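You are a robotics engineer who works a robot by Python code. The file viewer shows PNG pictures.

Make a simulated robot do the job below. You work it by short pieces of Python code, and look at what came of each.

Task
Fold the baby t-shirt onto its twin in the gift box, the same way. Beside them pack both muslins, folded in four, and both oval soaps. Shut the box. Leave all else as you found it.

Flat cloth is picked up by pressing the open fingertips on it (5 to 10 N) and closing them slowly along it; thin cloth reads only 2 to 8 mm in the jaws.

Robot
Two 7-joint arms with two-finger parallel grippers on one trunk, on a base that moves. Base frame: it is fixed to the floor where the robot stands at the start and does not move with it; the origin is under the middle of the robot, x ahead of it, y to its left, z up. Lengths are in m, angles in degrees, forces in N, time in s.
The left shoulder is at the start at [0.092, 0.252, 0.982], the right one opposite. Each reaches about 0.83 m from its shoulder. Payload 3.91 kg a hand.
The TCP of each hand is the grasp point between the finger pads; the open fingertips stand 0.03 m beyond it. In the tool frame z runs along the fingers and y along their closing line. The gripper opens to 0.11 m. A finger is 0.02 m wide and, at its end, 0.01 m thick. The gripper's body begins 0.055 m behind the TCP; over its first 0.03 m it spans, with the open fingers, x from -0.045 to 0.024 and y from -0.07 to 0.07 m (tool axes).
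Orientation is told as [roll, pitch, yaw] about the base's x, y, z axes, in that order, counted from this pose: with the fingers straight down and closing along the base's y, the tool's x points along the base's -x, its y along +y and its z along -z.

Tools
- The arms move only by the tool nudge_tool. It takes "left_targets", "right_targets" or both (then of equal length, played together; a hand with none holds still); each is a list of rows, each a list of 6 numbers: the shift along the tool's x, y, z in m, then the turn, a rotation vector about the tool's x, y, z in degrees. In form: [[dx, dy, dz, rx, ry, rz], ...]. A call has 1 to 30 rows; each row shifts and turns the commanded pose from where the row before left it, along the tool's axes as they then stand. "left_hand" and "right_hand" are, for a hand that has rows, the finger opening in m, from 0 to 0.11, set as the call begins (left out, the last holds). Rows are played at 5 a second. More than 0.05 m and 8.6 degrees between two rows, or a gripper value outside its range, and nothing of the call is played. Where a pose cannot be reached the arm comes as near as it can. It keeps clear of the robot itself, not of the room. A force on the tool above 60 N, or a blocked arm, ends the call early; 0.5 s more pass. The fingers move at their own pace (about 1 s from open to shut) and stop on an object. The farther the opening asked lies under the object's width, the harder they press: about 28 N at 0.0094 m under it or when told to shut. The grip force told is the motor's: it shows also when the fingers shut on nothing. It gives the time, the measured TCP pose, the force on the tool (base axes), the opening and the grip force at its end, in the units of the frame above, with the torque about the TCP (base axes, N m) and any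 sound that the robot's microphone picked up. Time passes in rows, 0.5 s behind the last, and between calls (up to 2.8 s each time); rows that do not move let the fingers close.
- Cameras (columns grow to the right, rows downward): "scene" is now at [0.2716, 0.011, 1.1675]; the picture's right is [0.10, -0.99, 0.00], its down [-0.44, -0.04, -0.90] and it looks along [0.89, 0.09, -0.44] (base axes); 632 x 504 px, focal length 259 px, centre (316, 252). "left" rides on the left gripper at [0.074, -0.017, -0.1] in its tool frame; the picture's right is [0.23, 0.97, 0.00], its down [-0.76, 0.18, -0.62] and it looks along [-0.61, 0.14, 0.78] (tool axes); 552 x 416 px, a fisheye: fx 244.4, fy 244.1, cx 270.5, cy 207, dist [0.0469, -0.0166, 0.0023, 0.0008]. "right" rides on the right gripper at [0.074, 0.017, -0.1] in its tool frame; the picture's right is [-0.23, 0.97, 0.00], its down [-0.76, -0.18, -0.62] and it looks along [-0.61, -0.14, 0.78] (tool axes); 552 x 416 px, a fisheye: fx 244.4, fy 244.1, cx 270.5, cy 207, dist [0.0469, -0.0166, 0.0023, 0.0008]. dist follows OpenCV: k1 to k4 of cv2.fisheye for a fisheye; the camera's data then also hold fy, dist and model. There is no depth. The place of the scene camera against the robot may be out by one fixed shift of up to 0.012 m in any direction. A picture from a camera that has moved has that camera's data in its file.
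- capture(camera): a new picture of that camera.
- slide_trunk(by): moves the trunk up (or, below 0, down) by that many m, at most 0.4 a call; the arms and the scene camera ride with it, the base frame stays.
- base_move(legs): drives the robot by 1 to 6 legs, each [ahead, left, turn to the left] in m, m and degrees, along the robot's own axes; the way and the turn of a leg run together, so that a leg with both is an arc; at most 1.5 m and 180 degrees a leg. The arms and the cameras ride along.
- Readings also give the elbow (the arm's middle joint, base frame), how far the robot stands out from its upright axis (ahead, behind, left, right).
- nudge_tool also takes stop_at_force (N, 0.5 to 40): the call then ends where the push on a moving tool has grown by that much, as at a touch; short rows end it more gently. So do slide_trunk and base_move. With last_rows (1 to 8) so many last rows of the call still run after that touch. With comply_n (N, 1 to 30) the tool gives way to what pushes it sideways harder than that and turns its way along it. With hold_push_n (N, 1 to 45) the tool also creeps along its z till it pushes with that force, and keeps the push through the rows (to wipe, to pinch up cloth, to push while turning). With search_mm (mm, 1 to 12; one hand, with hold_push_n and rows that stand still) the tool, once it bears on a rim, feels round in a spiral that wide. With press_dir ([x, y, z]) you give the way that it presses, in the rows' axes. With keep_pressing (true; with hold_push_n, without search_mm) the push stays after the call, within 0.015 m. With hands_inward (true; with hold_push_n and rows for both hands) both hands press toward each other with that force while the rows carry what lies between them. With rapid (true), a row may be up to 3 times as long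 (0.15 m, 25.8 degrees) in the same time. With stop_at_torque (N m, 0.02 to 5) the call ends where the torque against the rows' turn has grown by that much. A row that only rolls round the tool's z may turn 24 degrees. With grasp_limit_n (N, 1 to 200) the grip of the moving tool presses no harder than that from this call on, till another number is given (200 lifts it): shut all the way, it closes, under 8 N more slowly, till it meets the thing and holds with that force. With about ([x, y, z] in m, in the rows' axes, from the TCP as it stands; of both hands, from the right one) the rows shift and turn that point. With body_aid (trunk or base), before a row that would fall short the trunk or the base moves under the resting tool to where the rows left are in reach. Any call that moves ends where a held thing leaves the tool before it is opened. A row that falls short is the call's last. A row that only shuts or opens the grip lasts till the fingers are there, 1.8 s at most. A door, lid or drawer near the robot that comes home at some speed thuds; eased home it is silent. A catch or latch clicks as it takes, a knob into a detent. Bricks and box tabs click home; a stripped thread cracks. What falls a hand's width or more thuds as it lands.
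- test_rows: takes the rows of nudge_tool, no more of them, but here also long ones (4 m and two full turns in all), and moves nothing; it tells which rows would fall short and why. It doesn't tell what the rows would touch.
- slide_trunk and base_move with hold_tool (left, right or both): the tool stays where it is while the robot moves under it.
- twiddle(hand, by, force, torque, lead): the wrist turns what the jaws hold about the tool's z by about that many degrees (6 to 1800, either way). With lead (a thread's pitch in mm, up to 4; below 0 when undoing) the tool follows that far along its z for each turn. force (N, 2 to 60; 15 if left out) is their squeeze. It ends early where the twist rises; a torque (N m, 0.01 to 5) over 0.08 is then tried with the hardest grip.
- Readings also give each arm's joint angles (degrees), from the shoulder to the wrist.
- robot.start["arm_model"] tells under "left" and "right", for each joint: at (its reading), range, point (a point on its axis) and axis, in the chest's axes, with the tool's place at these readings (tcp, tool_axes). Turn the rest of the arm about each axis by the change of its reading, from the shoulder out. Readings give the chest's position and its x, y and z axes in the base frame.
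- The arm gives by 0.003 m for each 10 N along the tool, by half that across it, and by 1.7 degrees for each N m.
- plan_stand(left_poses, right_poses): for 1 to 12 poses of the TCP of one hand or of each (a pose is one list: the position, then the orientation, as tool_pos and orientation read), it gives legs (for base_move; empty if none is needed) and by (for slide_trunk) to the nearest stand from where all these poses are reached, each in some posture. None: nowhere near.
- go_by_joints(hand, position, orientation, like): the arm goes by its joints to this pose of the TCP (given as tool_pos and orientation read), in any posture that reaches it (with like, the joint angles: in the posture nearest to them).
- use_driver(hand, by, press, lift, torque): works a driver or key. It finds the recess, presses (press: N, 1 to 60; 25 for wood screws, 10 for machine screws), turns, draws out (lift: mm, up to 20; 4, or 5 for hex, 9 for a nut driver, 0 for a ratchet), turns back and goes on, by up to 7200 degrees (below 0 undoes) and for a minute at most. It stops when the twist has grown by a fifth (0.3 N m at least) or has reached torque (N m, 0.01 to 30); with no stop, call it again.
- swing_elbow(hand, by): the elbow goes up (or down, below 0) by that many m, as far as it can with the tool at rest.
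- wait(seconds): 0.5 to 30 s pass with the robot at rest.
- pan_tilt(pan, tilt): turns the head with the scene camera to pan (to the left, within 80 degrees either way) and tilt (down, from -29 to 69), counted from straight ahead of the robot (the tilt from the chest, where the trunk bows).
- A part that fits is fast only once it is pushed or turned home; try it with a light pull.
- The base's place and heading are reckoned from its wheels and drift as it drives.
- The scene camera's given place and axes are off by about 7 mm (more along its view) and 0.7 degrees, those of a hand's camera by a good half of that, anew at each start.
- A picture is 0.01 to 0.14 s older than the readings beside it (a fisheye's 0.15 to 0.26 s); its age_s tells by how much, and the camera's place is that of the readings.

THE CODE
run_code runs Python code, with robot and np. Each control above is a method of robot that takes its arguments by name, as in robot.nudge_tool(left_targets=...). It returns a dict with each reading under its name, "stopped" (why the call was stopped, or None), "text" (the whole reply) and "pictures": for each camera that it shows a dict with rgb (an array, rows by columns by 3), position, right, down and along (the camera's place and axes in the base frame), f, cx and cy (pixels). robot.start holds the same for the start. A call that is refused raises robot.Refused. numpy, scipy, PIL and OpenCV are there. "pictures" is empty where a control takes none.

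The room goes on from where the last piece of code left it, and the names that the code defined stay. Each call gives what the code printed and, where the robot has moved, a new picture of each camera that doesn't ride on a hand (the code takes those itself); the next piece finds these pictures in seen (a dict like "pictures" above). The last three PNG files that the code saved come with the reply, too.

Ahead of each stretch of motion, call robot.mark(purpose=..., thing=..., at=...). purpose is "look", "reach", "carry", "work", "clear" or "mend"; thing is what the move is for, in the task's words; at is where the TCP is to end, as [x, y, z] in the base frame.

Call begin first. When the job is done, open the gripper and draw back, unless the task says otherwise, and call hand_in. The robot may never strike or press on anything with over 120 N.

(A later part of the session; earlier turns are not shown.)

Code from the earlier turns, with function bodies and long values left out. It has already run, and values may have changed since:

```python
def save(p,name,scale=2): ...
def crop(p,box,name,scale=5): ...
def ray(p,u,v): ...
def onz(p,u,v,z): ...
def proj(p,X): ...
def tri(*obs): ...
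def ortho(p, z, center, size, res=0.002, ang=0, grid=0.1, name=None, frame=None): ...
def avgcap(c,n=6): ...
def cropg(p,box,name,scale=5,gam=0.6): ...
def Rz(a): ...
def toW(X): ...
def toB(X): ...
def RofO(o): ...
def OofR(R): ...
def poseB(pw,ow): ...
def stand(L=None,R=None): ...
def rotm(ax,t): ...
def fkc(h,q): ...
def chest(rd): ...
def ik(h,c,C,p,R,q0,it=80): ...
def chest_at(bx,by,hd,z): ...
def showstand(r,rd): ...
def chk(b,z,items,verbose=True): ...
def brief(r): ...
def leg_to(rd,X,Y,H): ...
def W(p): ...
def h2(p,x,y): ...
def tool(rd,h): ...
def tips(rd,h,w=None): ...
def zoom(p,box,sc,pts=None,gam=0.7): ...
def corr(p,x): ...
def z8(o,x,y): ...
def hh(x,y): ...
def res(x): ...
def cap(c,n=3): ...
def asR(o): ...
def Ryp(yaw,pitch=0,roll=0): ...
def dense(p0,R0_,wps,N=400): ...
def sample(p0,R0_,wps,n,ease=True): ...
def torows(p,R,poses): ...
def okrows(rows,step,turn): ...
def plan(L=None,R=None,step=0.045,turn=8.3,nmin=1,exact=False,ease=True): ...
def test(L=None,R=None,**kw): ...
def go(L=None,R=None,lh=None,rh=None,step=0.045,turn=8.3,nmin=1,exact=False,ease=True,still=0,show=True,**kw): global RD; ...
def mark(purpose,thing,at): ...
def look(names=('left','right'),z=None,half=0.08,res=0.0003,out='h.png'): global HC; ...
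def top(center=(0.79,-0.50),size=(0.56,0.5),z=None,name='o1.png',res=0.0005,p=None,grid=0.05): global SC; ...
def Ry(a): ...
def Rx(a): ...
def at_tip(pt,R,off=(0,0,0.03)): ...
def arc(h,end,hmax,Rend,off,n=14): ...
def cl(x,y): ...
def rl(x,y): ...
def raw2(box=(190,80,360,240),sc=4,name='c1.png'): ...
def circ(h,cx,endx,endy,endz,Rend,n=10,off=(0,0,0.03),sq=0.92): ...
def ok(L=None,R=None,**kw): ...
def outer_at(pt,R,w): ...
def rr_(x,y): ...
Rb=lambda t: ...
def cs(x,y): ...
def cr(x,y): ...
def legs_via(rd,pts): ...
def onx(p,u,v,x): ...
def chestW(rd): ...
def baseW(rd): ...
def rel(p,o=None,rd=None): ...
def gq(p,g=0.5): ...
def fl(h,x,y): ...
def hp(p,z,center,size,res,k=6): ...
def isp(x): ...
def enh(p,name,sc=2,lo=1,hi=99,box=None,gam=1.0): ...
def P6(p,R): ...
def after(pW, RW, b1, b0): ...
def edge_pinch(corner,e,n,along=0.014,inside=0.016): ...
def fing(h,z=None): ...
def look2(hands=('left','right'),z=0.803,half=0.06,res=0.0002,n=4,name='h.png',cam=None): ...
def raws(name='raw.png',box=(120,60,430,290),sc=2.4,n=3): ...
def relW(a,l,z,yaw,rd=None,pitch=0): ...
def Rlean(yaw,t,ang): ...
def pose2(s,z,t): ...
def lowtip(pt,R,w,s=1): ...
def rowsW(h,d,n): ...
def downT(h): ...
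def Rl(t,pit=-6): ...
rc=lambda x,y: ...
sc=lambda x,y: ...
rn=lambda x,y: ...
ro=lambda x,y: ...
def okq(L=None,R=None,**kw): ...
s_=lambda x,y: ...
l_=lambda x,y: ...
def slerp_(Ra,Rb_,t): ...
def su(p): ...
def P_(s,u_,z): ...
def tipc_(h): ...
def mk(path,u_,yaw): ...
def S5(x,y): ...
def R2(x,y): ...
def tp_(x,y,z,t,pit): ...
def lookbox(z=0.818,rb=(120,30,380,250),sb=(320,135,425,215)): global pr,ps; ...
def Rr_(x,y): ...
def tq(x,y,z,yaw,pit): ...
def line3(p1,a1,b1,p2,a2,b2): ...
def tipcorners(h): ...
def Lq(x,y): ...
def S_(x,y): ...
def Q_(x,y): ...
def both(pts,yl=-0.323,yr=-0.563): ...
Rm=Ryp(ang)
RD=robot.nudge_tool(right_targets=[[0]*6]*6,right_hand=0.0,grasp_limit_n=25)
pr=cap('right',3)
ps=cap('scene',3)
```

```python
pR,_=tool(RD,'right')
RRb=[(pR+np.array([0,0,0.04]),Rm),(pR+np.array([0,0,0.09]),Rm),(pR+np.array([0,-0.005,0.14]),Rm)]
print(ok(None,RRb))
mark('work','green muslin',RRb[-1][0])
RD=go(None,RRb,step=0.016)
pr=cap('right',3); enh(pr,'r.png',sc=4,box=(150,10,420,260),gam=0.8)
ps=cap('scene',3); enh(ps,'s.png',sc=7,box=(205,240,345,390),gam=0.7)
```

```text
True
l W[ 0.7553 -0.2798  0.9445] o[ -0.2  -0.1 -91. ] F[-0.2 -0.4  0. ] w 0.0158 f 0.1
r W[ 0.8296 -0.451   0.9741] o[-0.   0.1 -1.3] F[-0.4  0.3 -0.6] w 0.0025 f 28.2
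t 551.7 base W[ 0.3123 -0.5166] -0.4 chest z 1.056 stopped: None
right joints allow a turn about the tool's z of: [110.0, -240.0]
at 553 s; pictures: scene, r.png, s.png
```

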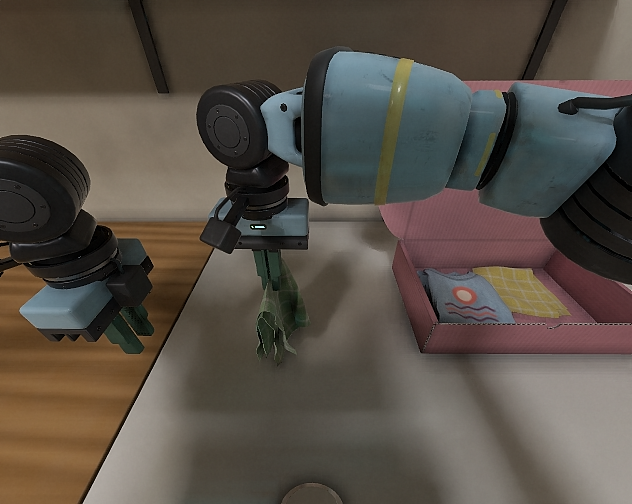

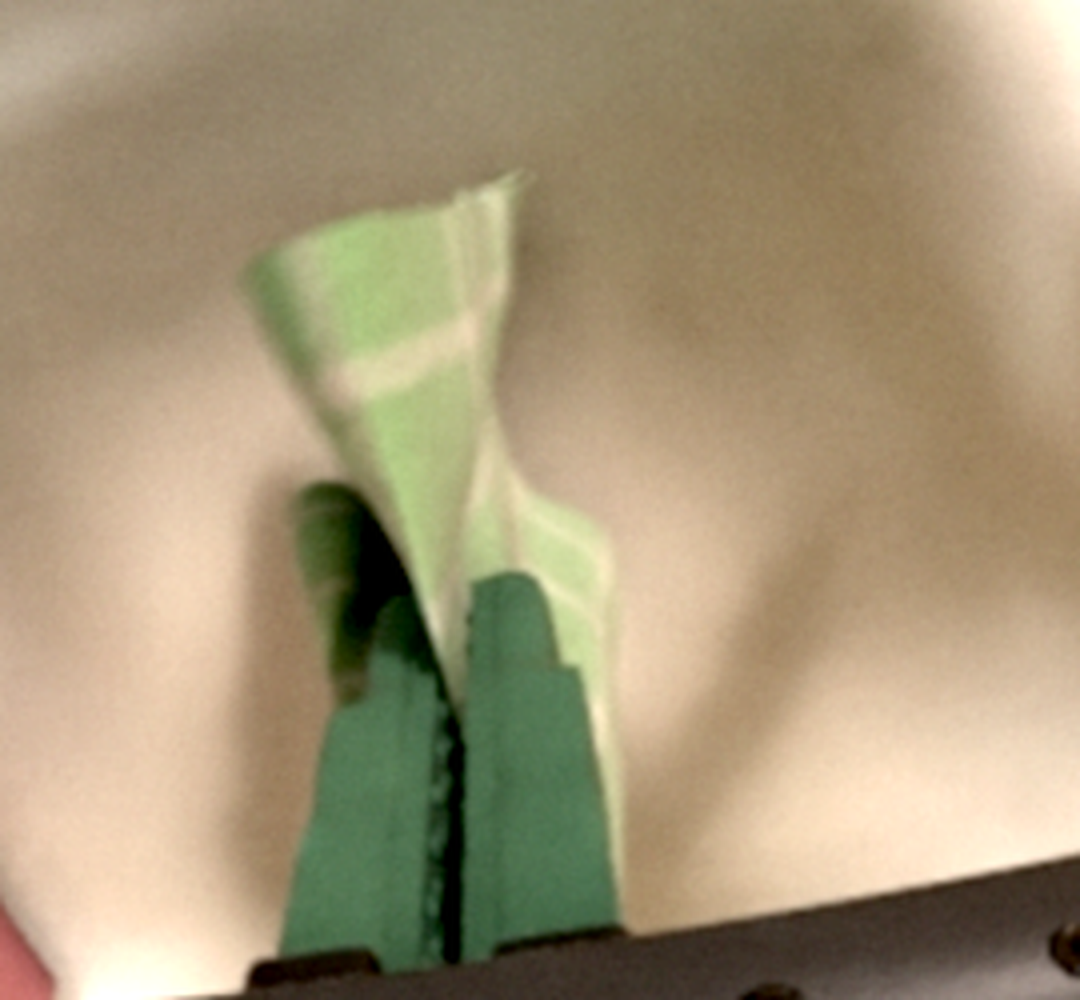

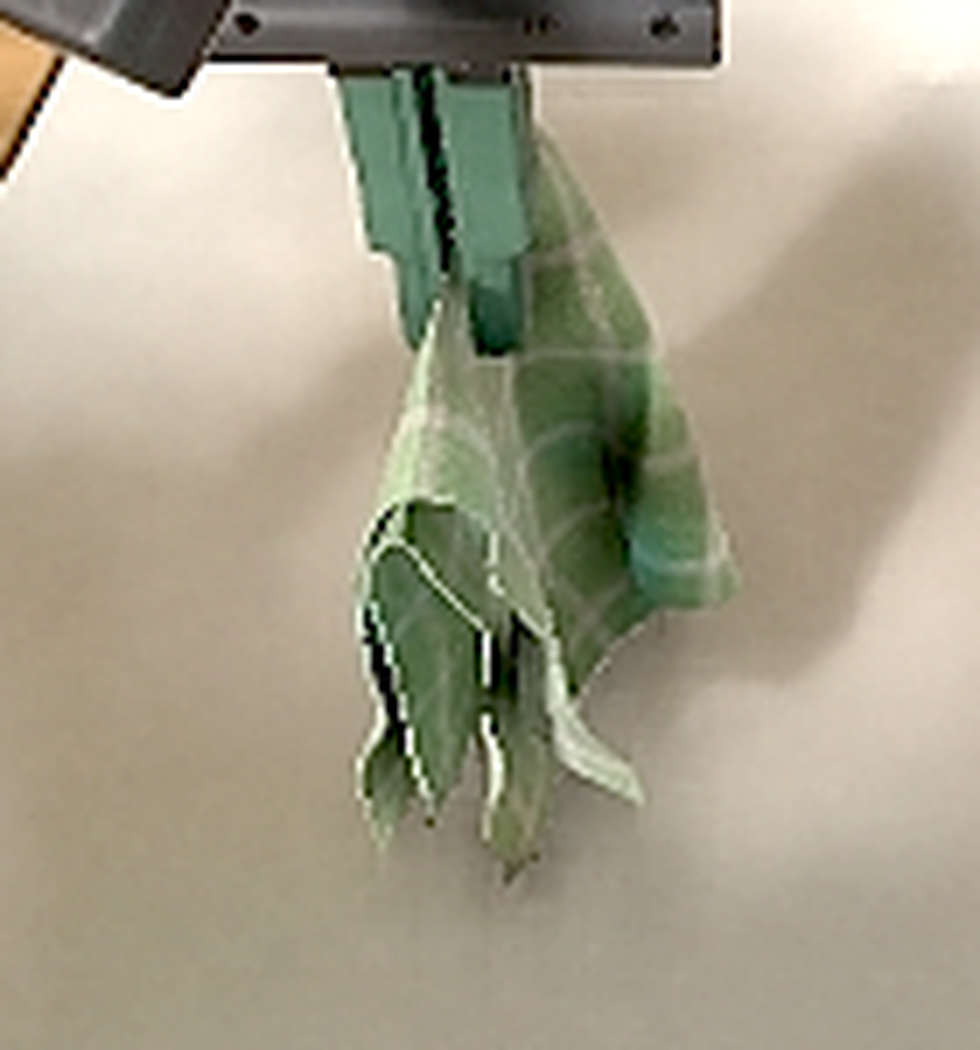

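```python
RD=robot.pan_tilt(pan=-32,tilt=48)
path=[tp_(0.825,-0.56,1.0,2,0),tp_(0.82,-0.76,1.025,8,0),tp_(0.82,-1.01,1.022,15,-2),tp_(0.86,-1.11,0.995,20,-6),tp_(0.92,-1.12,0.96,21,-8)]
path2=[tp_(0.94,-1.08,0.952,21,-8),tp_(0.942,-1.03,0.928,20,-7),tp_(0.942,-0.985,0.888,19,-6),tp_(0.942,-0.952,0.862,18,-6),tp_(0.942,-0.928,0.842,16,-6)]
good=ok(None,path+path2); print(good)
if good:
    mark('carry','green muslin',path2[-1][0])
    RD=go(None,path,step=0.04,show=False)
    RD=go(None,path2,step=0.018)
    lookbox()
```

```text
True
l W[ 0.7552 -0.2798  0.9446] o[ -0.2  -0.1 -91. ] F[-0.1 -0.1  0.2] w 0.0158 f 0.0
r W[ 0.939  -0.9191  0.8707] o[-16.4  -5.6   1.9] F[-0.4  1.1 -0.7] w 0.0025 f 28.4
t 563.4 base W[ 0.3123 -0.5166] -0.4 chest z 1.057 stopped: None
right joints allow a turn about the tool's z of: [140.0, -200.0]
at 563 s; pictures: scene, r.png, s.png, o.png
```

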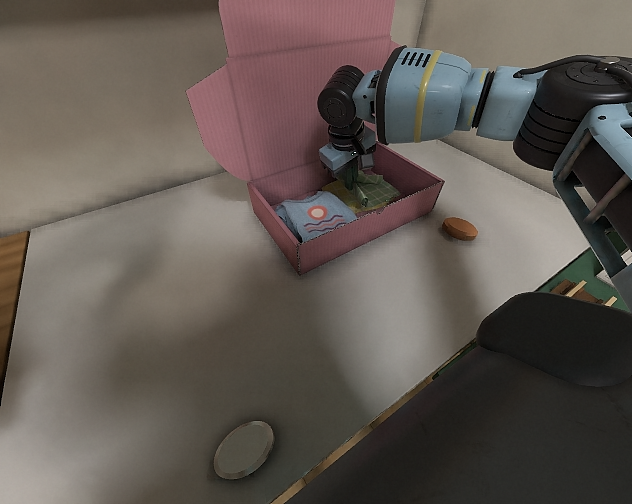

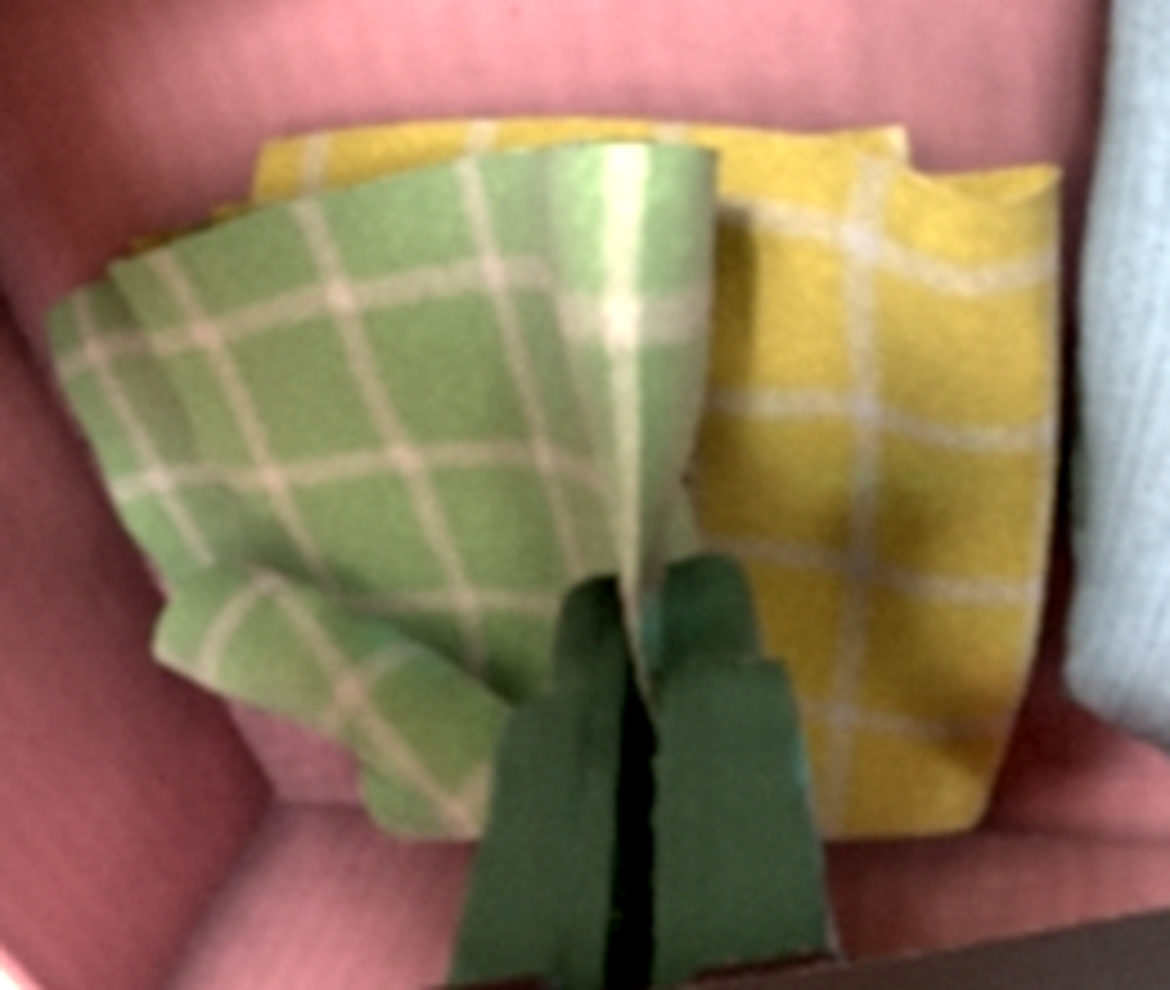

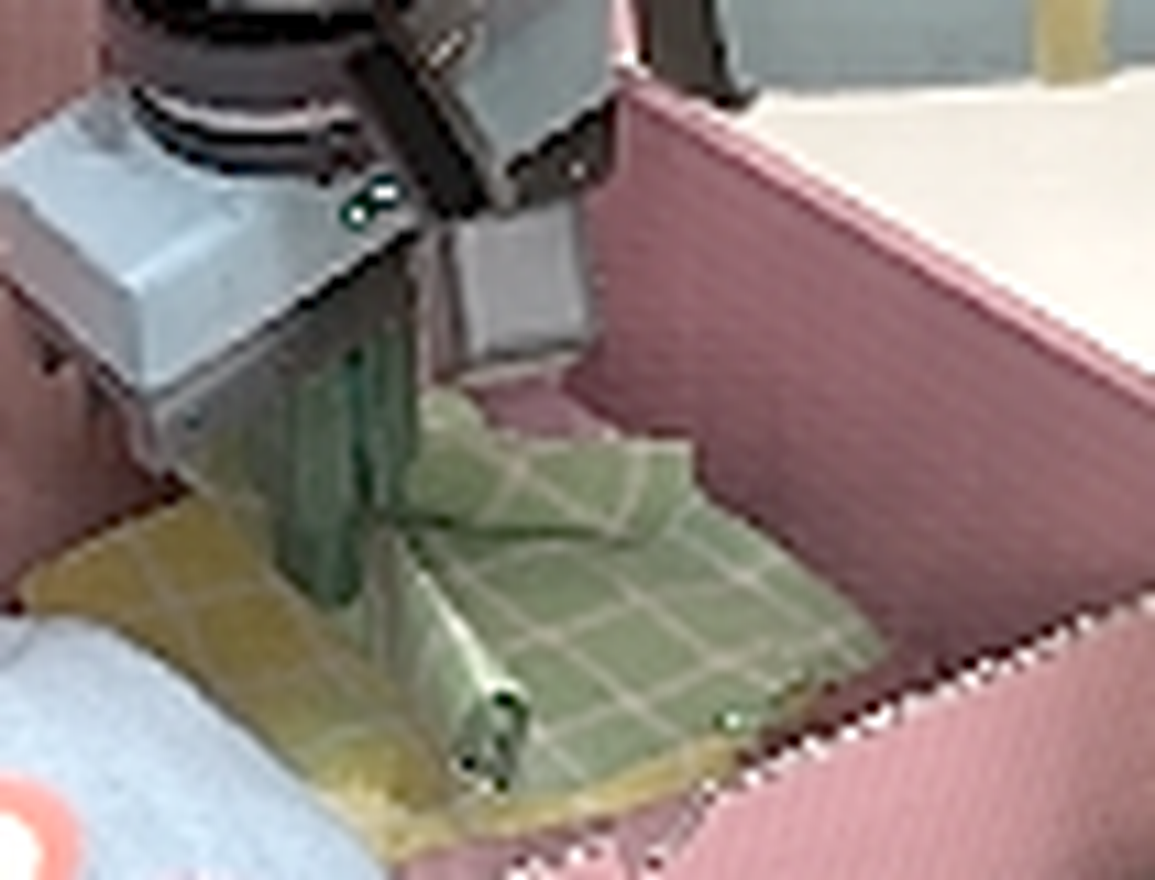

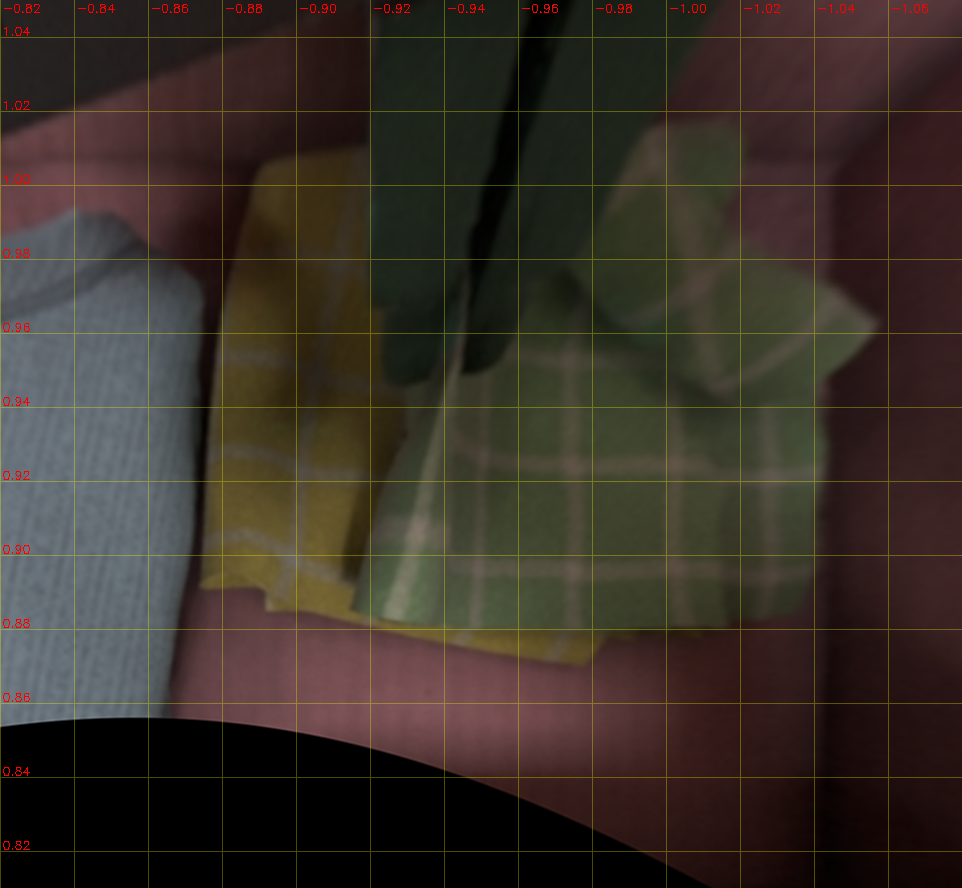

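```python
pB=[tp_(0.941,-0.921,0.834,13,-6)]
pC=[tp_(0.941,-0.921,0.835,12,-6),tp_(0.941,-0.917,0.842,10,-6),tp_(0.940,-0.910,0.858,8,-6),tp_(0.936,-0.912,0.88,5,-6)]
good=ok(None,pB+pC); print(good)
if good:
    mark('carry','green muslin',pB[-1][0])
    RD=go(None,pB,step=0.006,show=False)
    mark('clear','green muslin',pC[-1][0])
    RD=go(None,pC,rh=0.034,step=0.008)
    lookbox(rb=(120,40,400,270))
```

```text
True
l W[ 0.7552 -0.2798  0.9447] o[ -0.2  -0.1 -91. ] F[0.  0.  0.2] w 0.0158 f 0.1
r W[ 0.9331 -0.9098  0.9092] o[-4.8 -5.8  0.3] F[-0.5  0.8 -0.3] w 0.0344 f 0.1
t 566.5 base W[ 0.3123 -0.5166] -0.4 chest z 1.056 stopped: None
right joints allow a turn about the tool's z of: [140.0, -190.0]
at 567 s; pictures: scene, r.png, s.png, o.png
```

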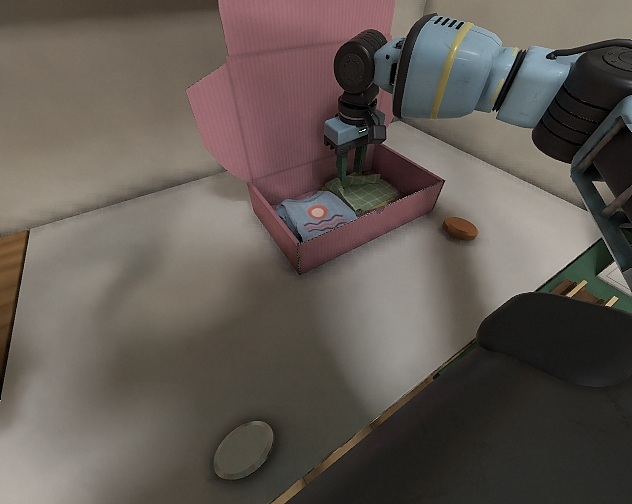

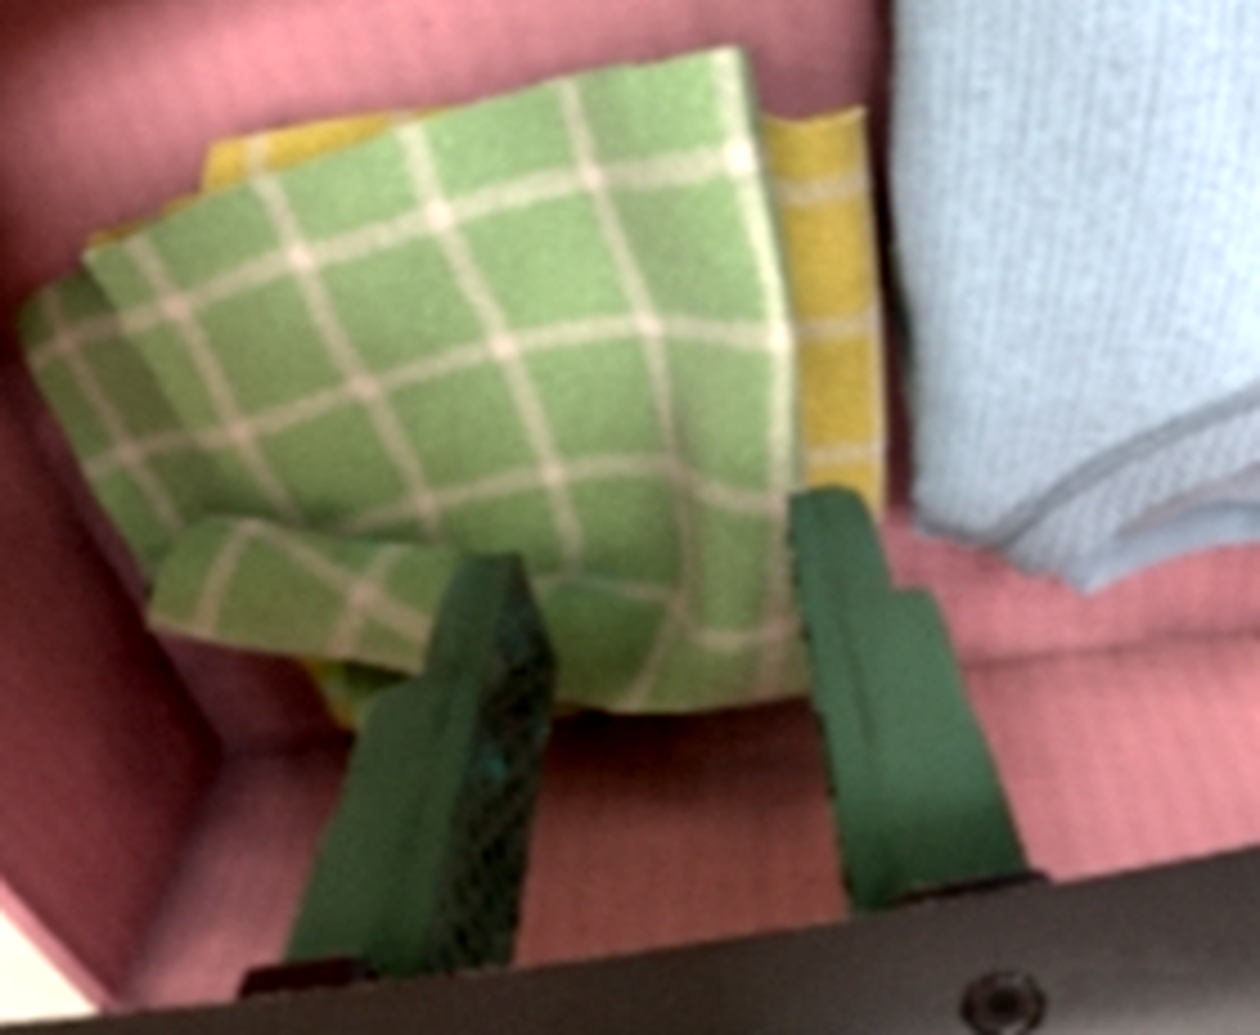

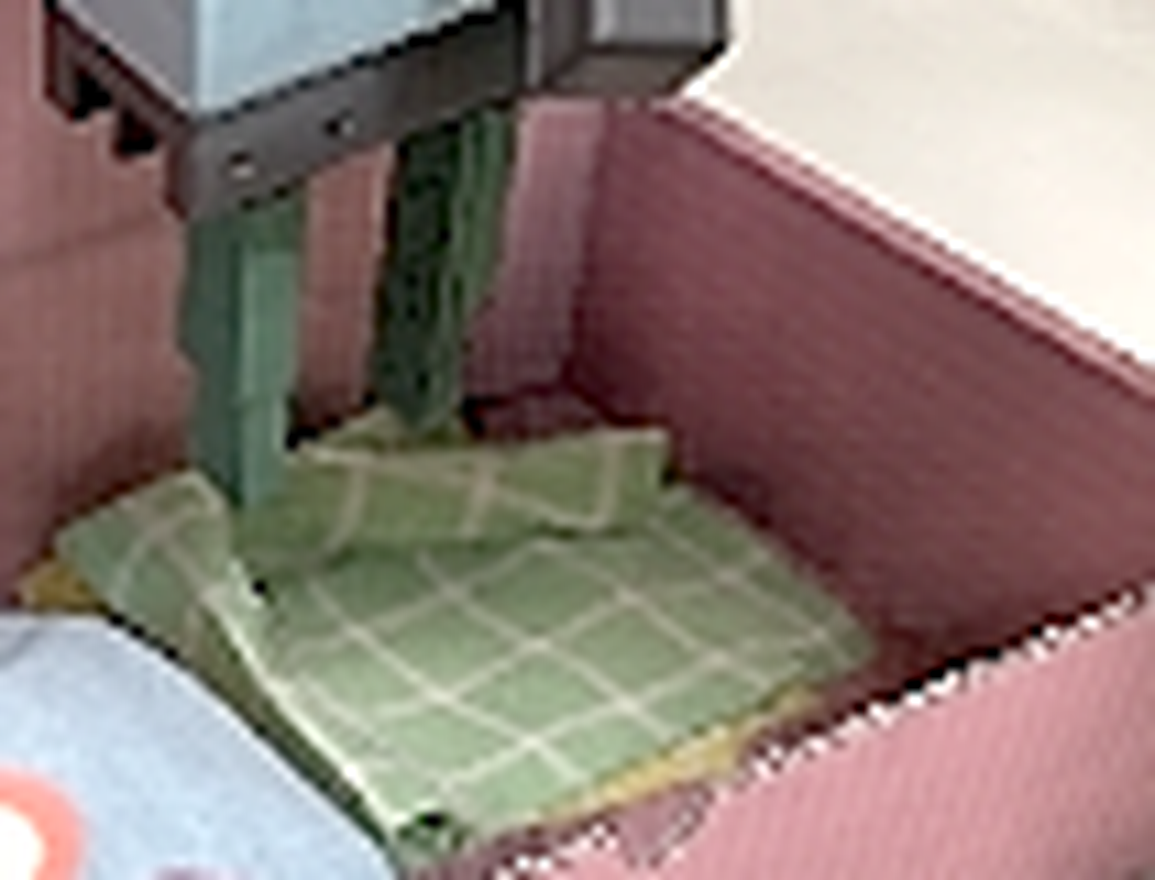

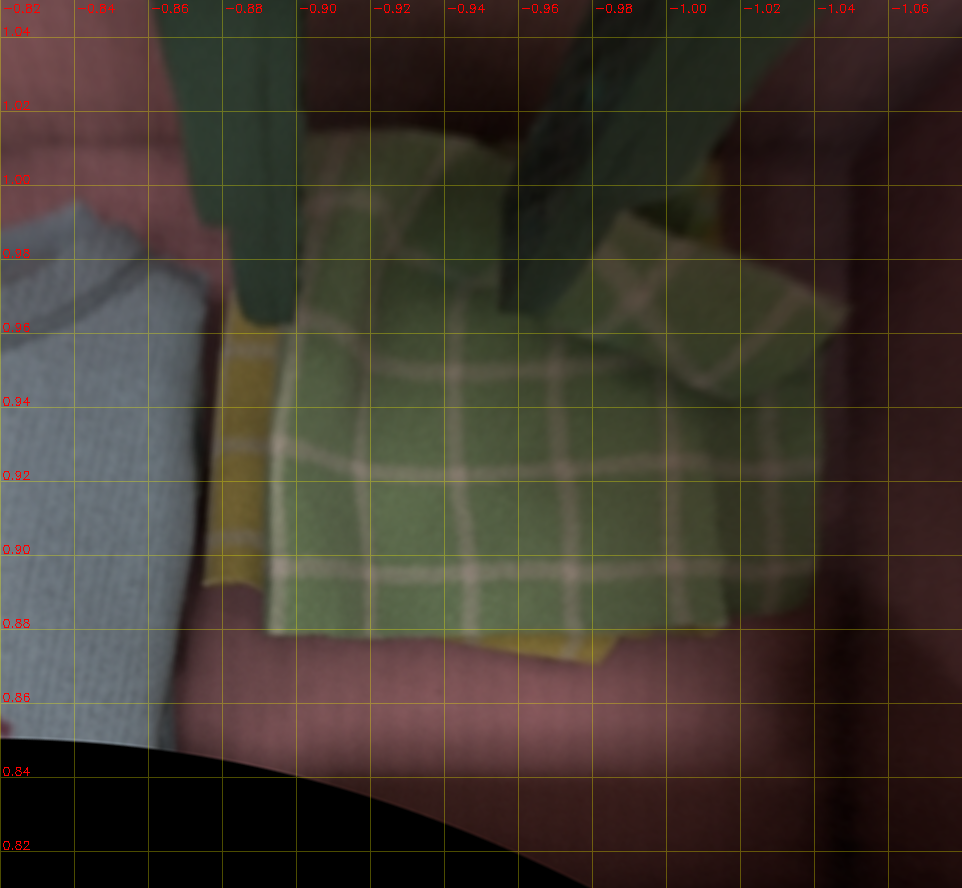

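```python
def S_(x,y): return (320+x/11,135+y/11)
def Q_(x,y): return (120+x/4.5,40+y/4.5)
for k,(a,b) in {'flap corner':(S_(665,432),Q_(148,622)),'nose':(S_(600,525),Q_(250,520)),'flap cross':(S_(482,487),Q_(362,600)),'k8 top':(S_(615,432),Q_(205,632)),'k7 top':(S_(490,452),Q_(340,655)),
 'top k7 l2':(S_(537,648),Q_(367,387)),'top k8 l2':(S_(632,597),Q_(238,435)),'inner k8 l2':(S_(733,575),Q_(127,453)),'top k6 l2':(S_(438,695),Q_(505,345)),'crest near':(S_(400,828),Q_(728,50)),'inner corner':(S_(880,652),Q_(20,315))}.items():
    X,e=tri((ps,*a),(pr,*b)); print(k,X,np.round(e,4))
enh(pr,'r.png',sc=9,box=(115,125,255,225),gam=0.8)
```

```text
flap corner [ 0.9633 -1.042   0.8227] [0.0018 0.0018]
nose [ 0.9476 -1.0084  0.8165] [0.0014 0.0014]
flap cross [ 0.9708 -0.9904  0.8203] [0.0013 0.0013]
k8 top [ 0.9681 -1.0287  0.8242] [0.001 0.001]
k7 top [ 0.9857 -1.0046  0.8173] [0.0004 0.0004]
top k7 l2 [ 0.9306 -0.9773  0.8033] [0.0015 0.0015]
top k8 l2 [ 0.9331 -1.0088  0.8046] [0.0018 0.0018]
inner k8 l2 [ 0.9311 -1.0403  0.8008] [0.0018 0.0018]
top k6 l2 [ 0.9293 -0.9469  0.8026] [0.0017 0.0017]
crest near [ 0.8796 -0.8929  0.8212] [0.0008 0.0008]
inner corner [ 0.8924 -1.0518  0.7972] [0.0015 0.0015]
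at 567 s; pictures: r.png
```

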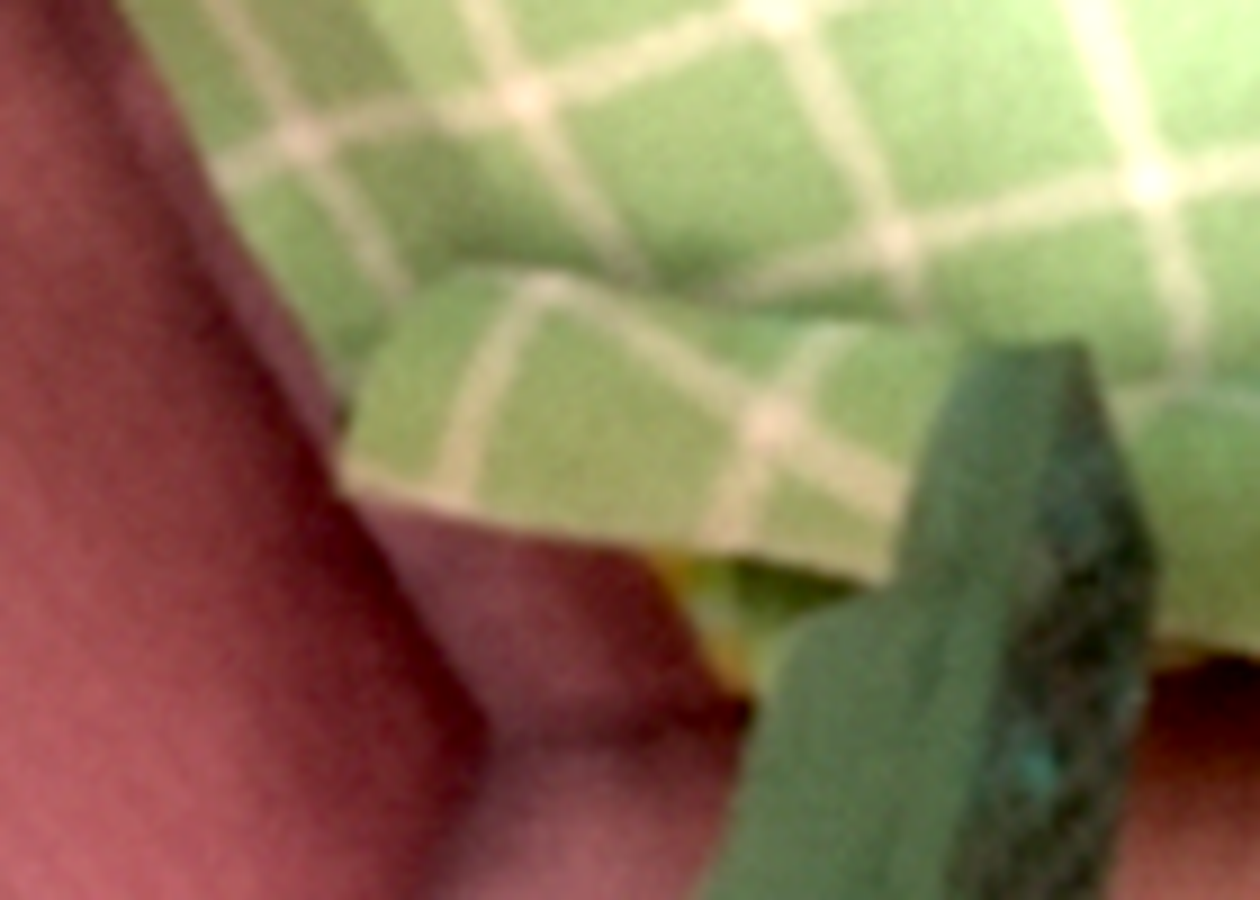

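```python
pS=[tp_(0.925,-0.975,0.862,5,-7),tp_(0.921,-1.005,0.830,5,-8),tp_(0.932,-1.008,0.8215,5,-10),tp_(0.965,-1.008,0.8215,5,-15),tp_(0.994,-1.006,0.822,5,-20)]
good=ok(None,pS); print(good)
if good:
    mark('mend','green muslin',pS[-1][0])
    RD=go(None,pS,rh=0.014,step=0.012)
    lookbox(rb=(120,20,400,270))
```

```text
True
l W[ 0.7552 -0.2798  0.9446] o[ -0.2  -0.1 -91. ] F[ 0.1 -0.1 -0.2] w 0.0158 f 0.1
r W[ 0.9847 -1.0031  0.8504] o[ -5.5 -20.1   1.9] F[-0.8  0.5 -0.1] w 0.0135 f 0.0
t 571.7 base W[ 0.3123 -0.5166] -0.4 chest z 1.053 stopped: None
right joints allow a turn about the tool's z of: [160.0, -180.0]
at 572 s; pictures: scene, r.png, s.png, o.png
```

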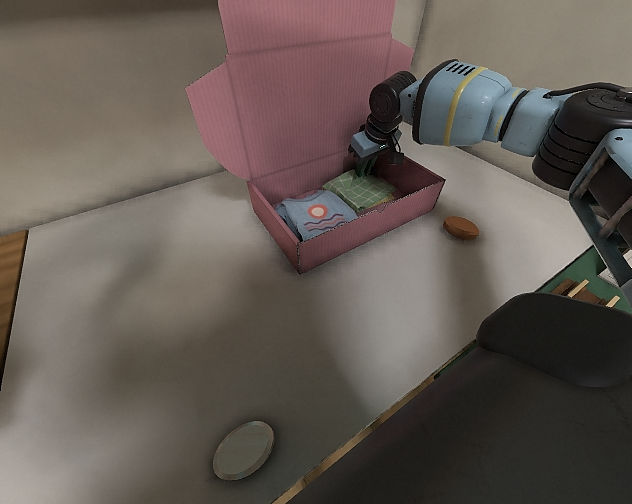

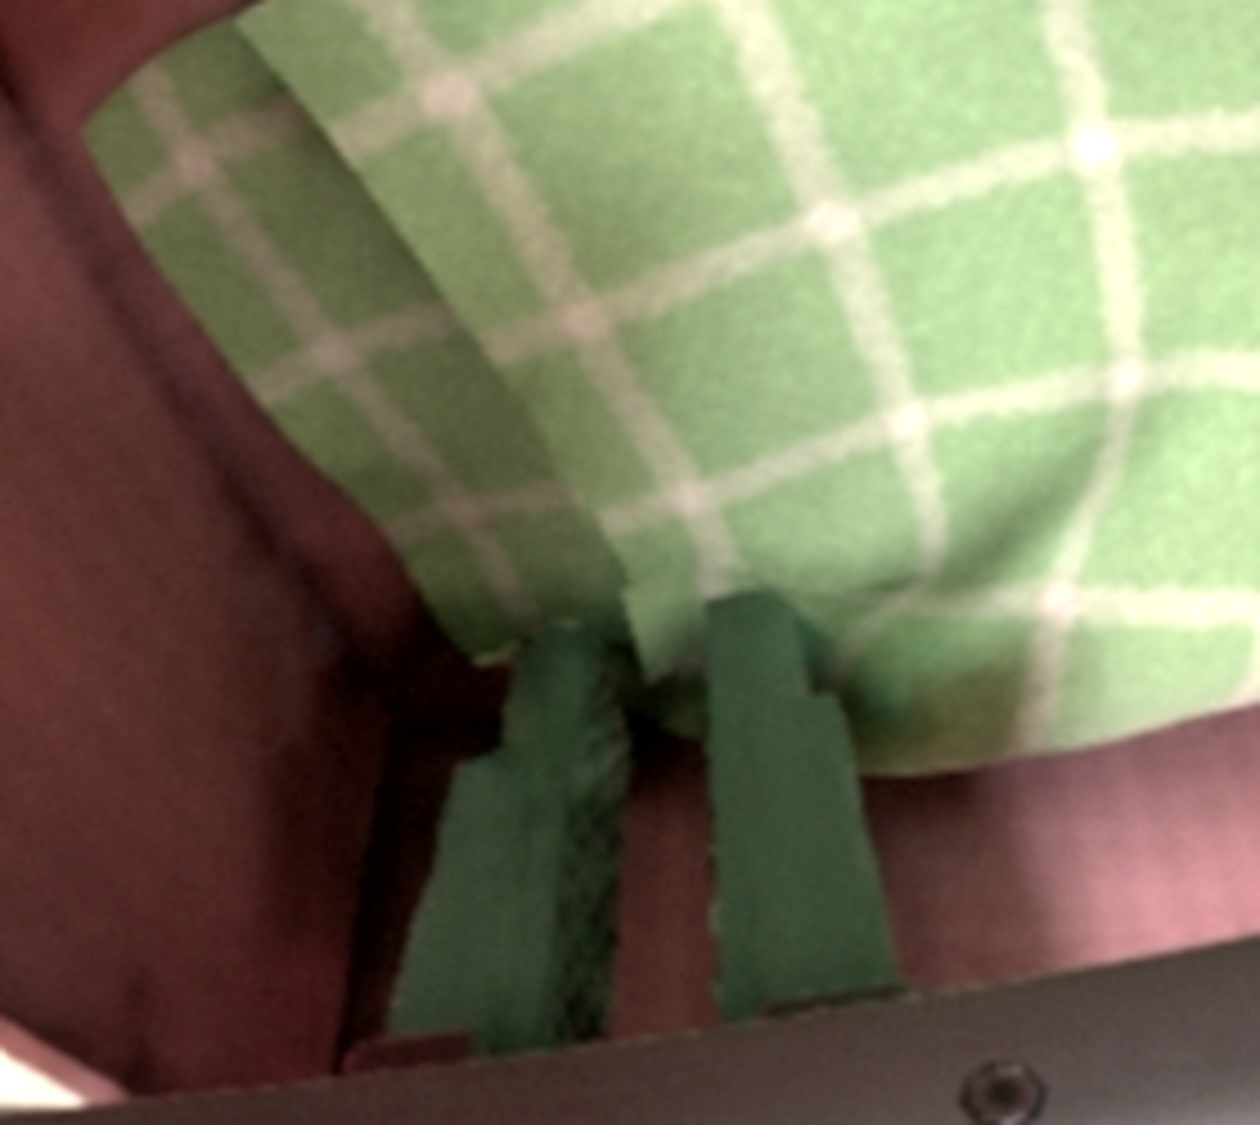

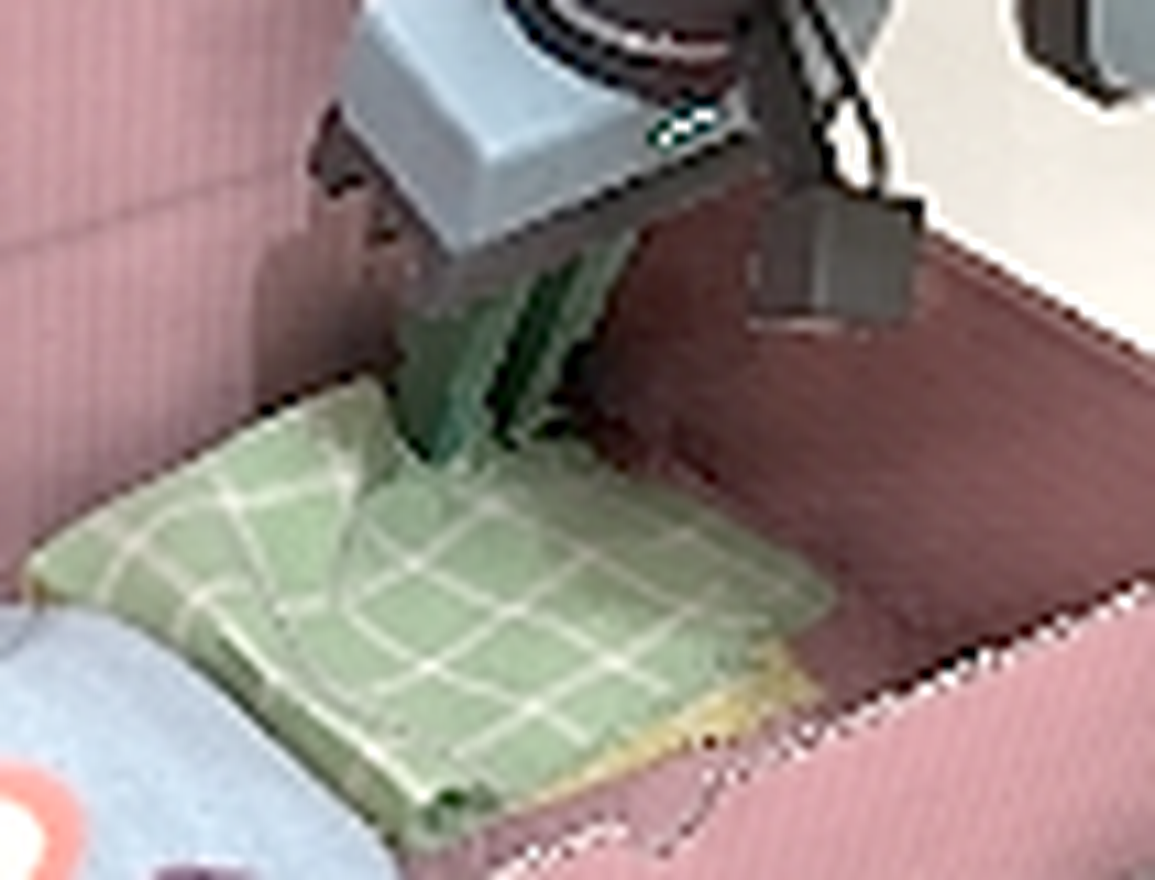

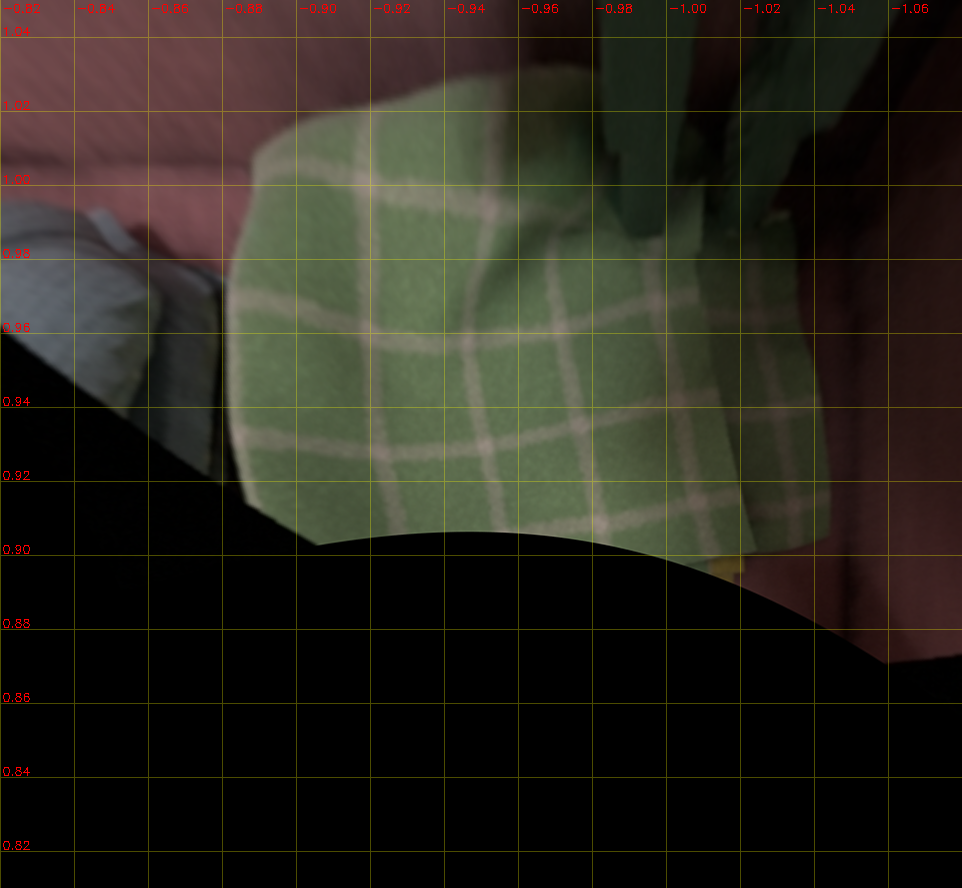

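```python
pS=[tp_(0.99,-1.005,0.845,5,-18),tp_(0.965,-0.99,0.875,3,-12),tp_(0.915,-0.96,0.90,0,-6)]
good=ok(None,pS); print(good)
if good:
    mark('clear','green muslin',pS[-1][0])
    RD=go(None,pS,rh=0.06,step=0.02)
    lookbox(rb=(130,40,410,270))
```

```text
True
l W[ 0.7552 -0.2798  0.9446] o[ -0.2  -0.1 -91. ] F[ 0.2 -0.1  0. ] w 0.0158 f 0.1
r W[ 0.9116 -0.9608  0.9305] o[ 0.2 -6.2 -0.2] F[-0.6  0.1 -0.4] w 0.0597 f 0.0
t 573.7 base W[ 0.3123 -0.5166] -0.4 chest z 1.057 stopped: None
right joints allow a turn about the tool's z of: [150.0, -190.0]
at 574 s; pictures: scene, r.png, s.png, o.png
```

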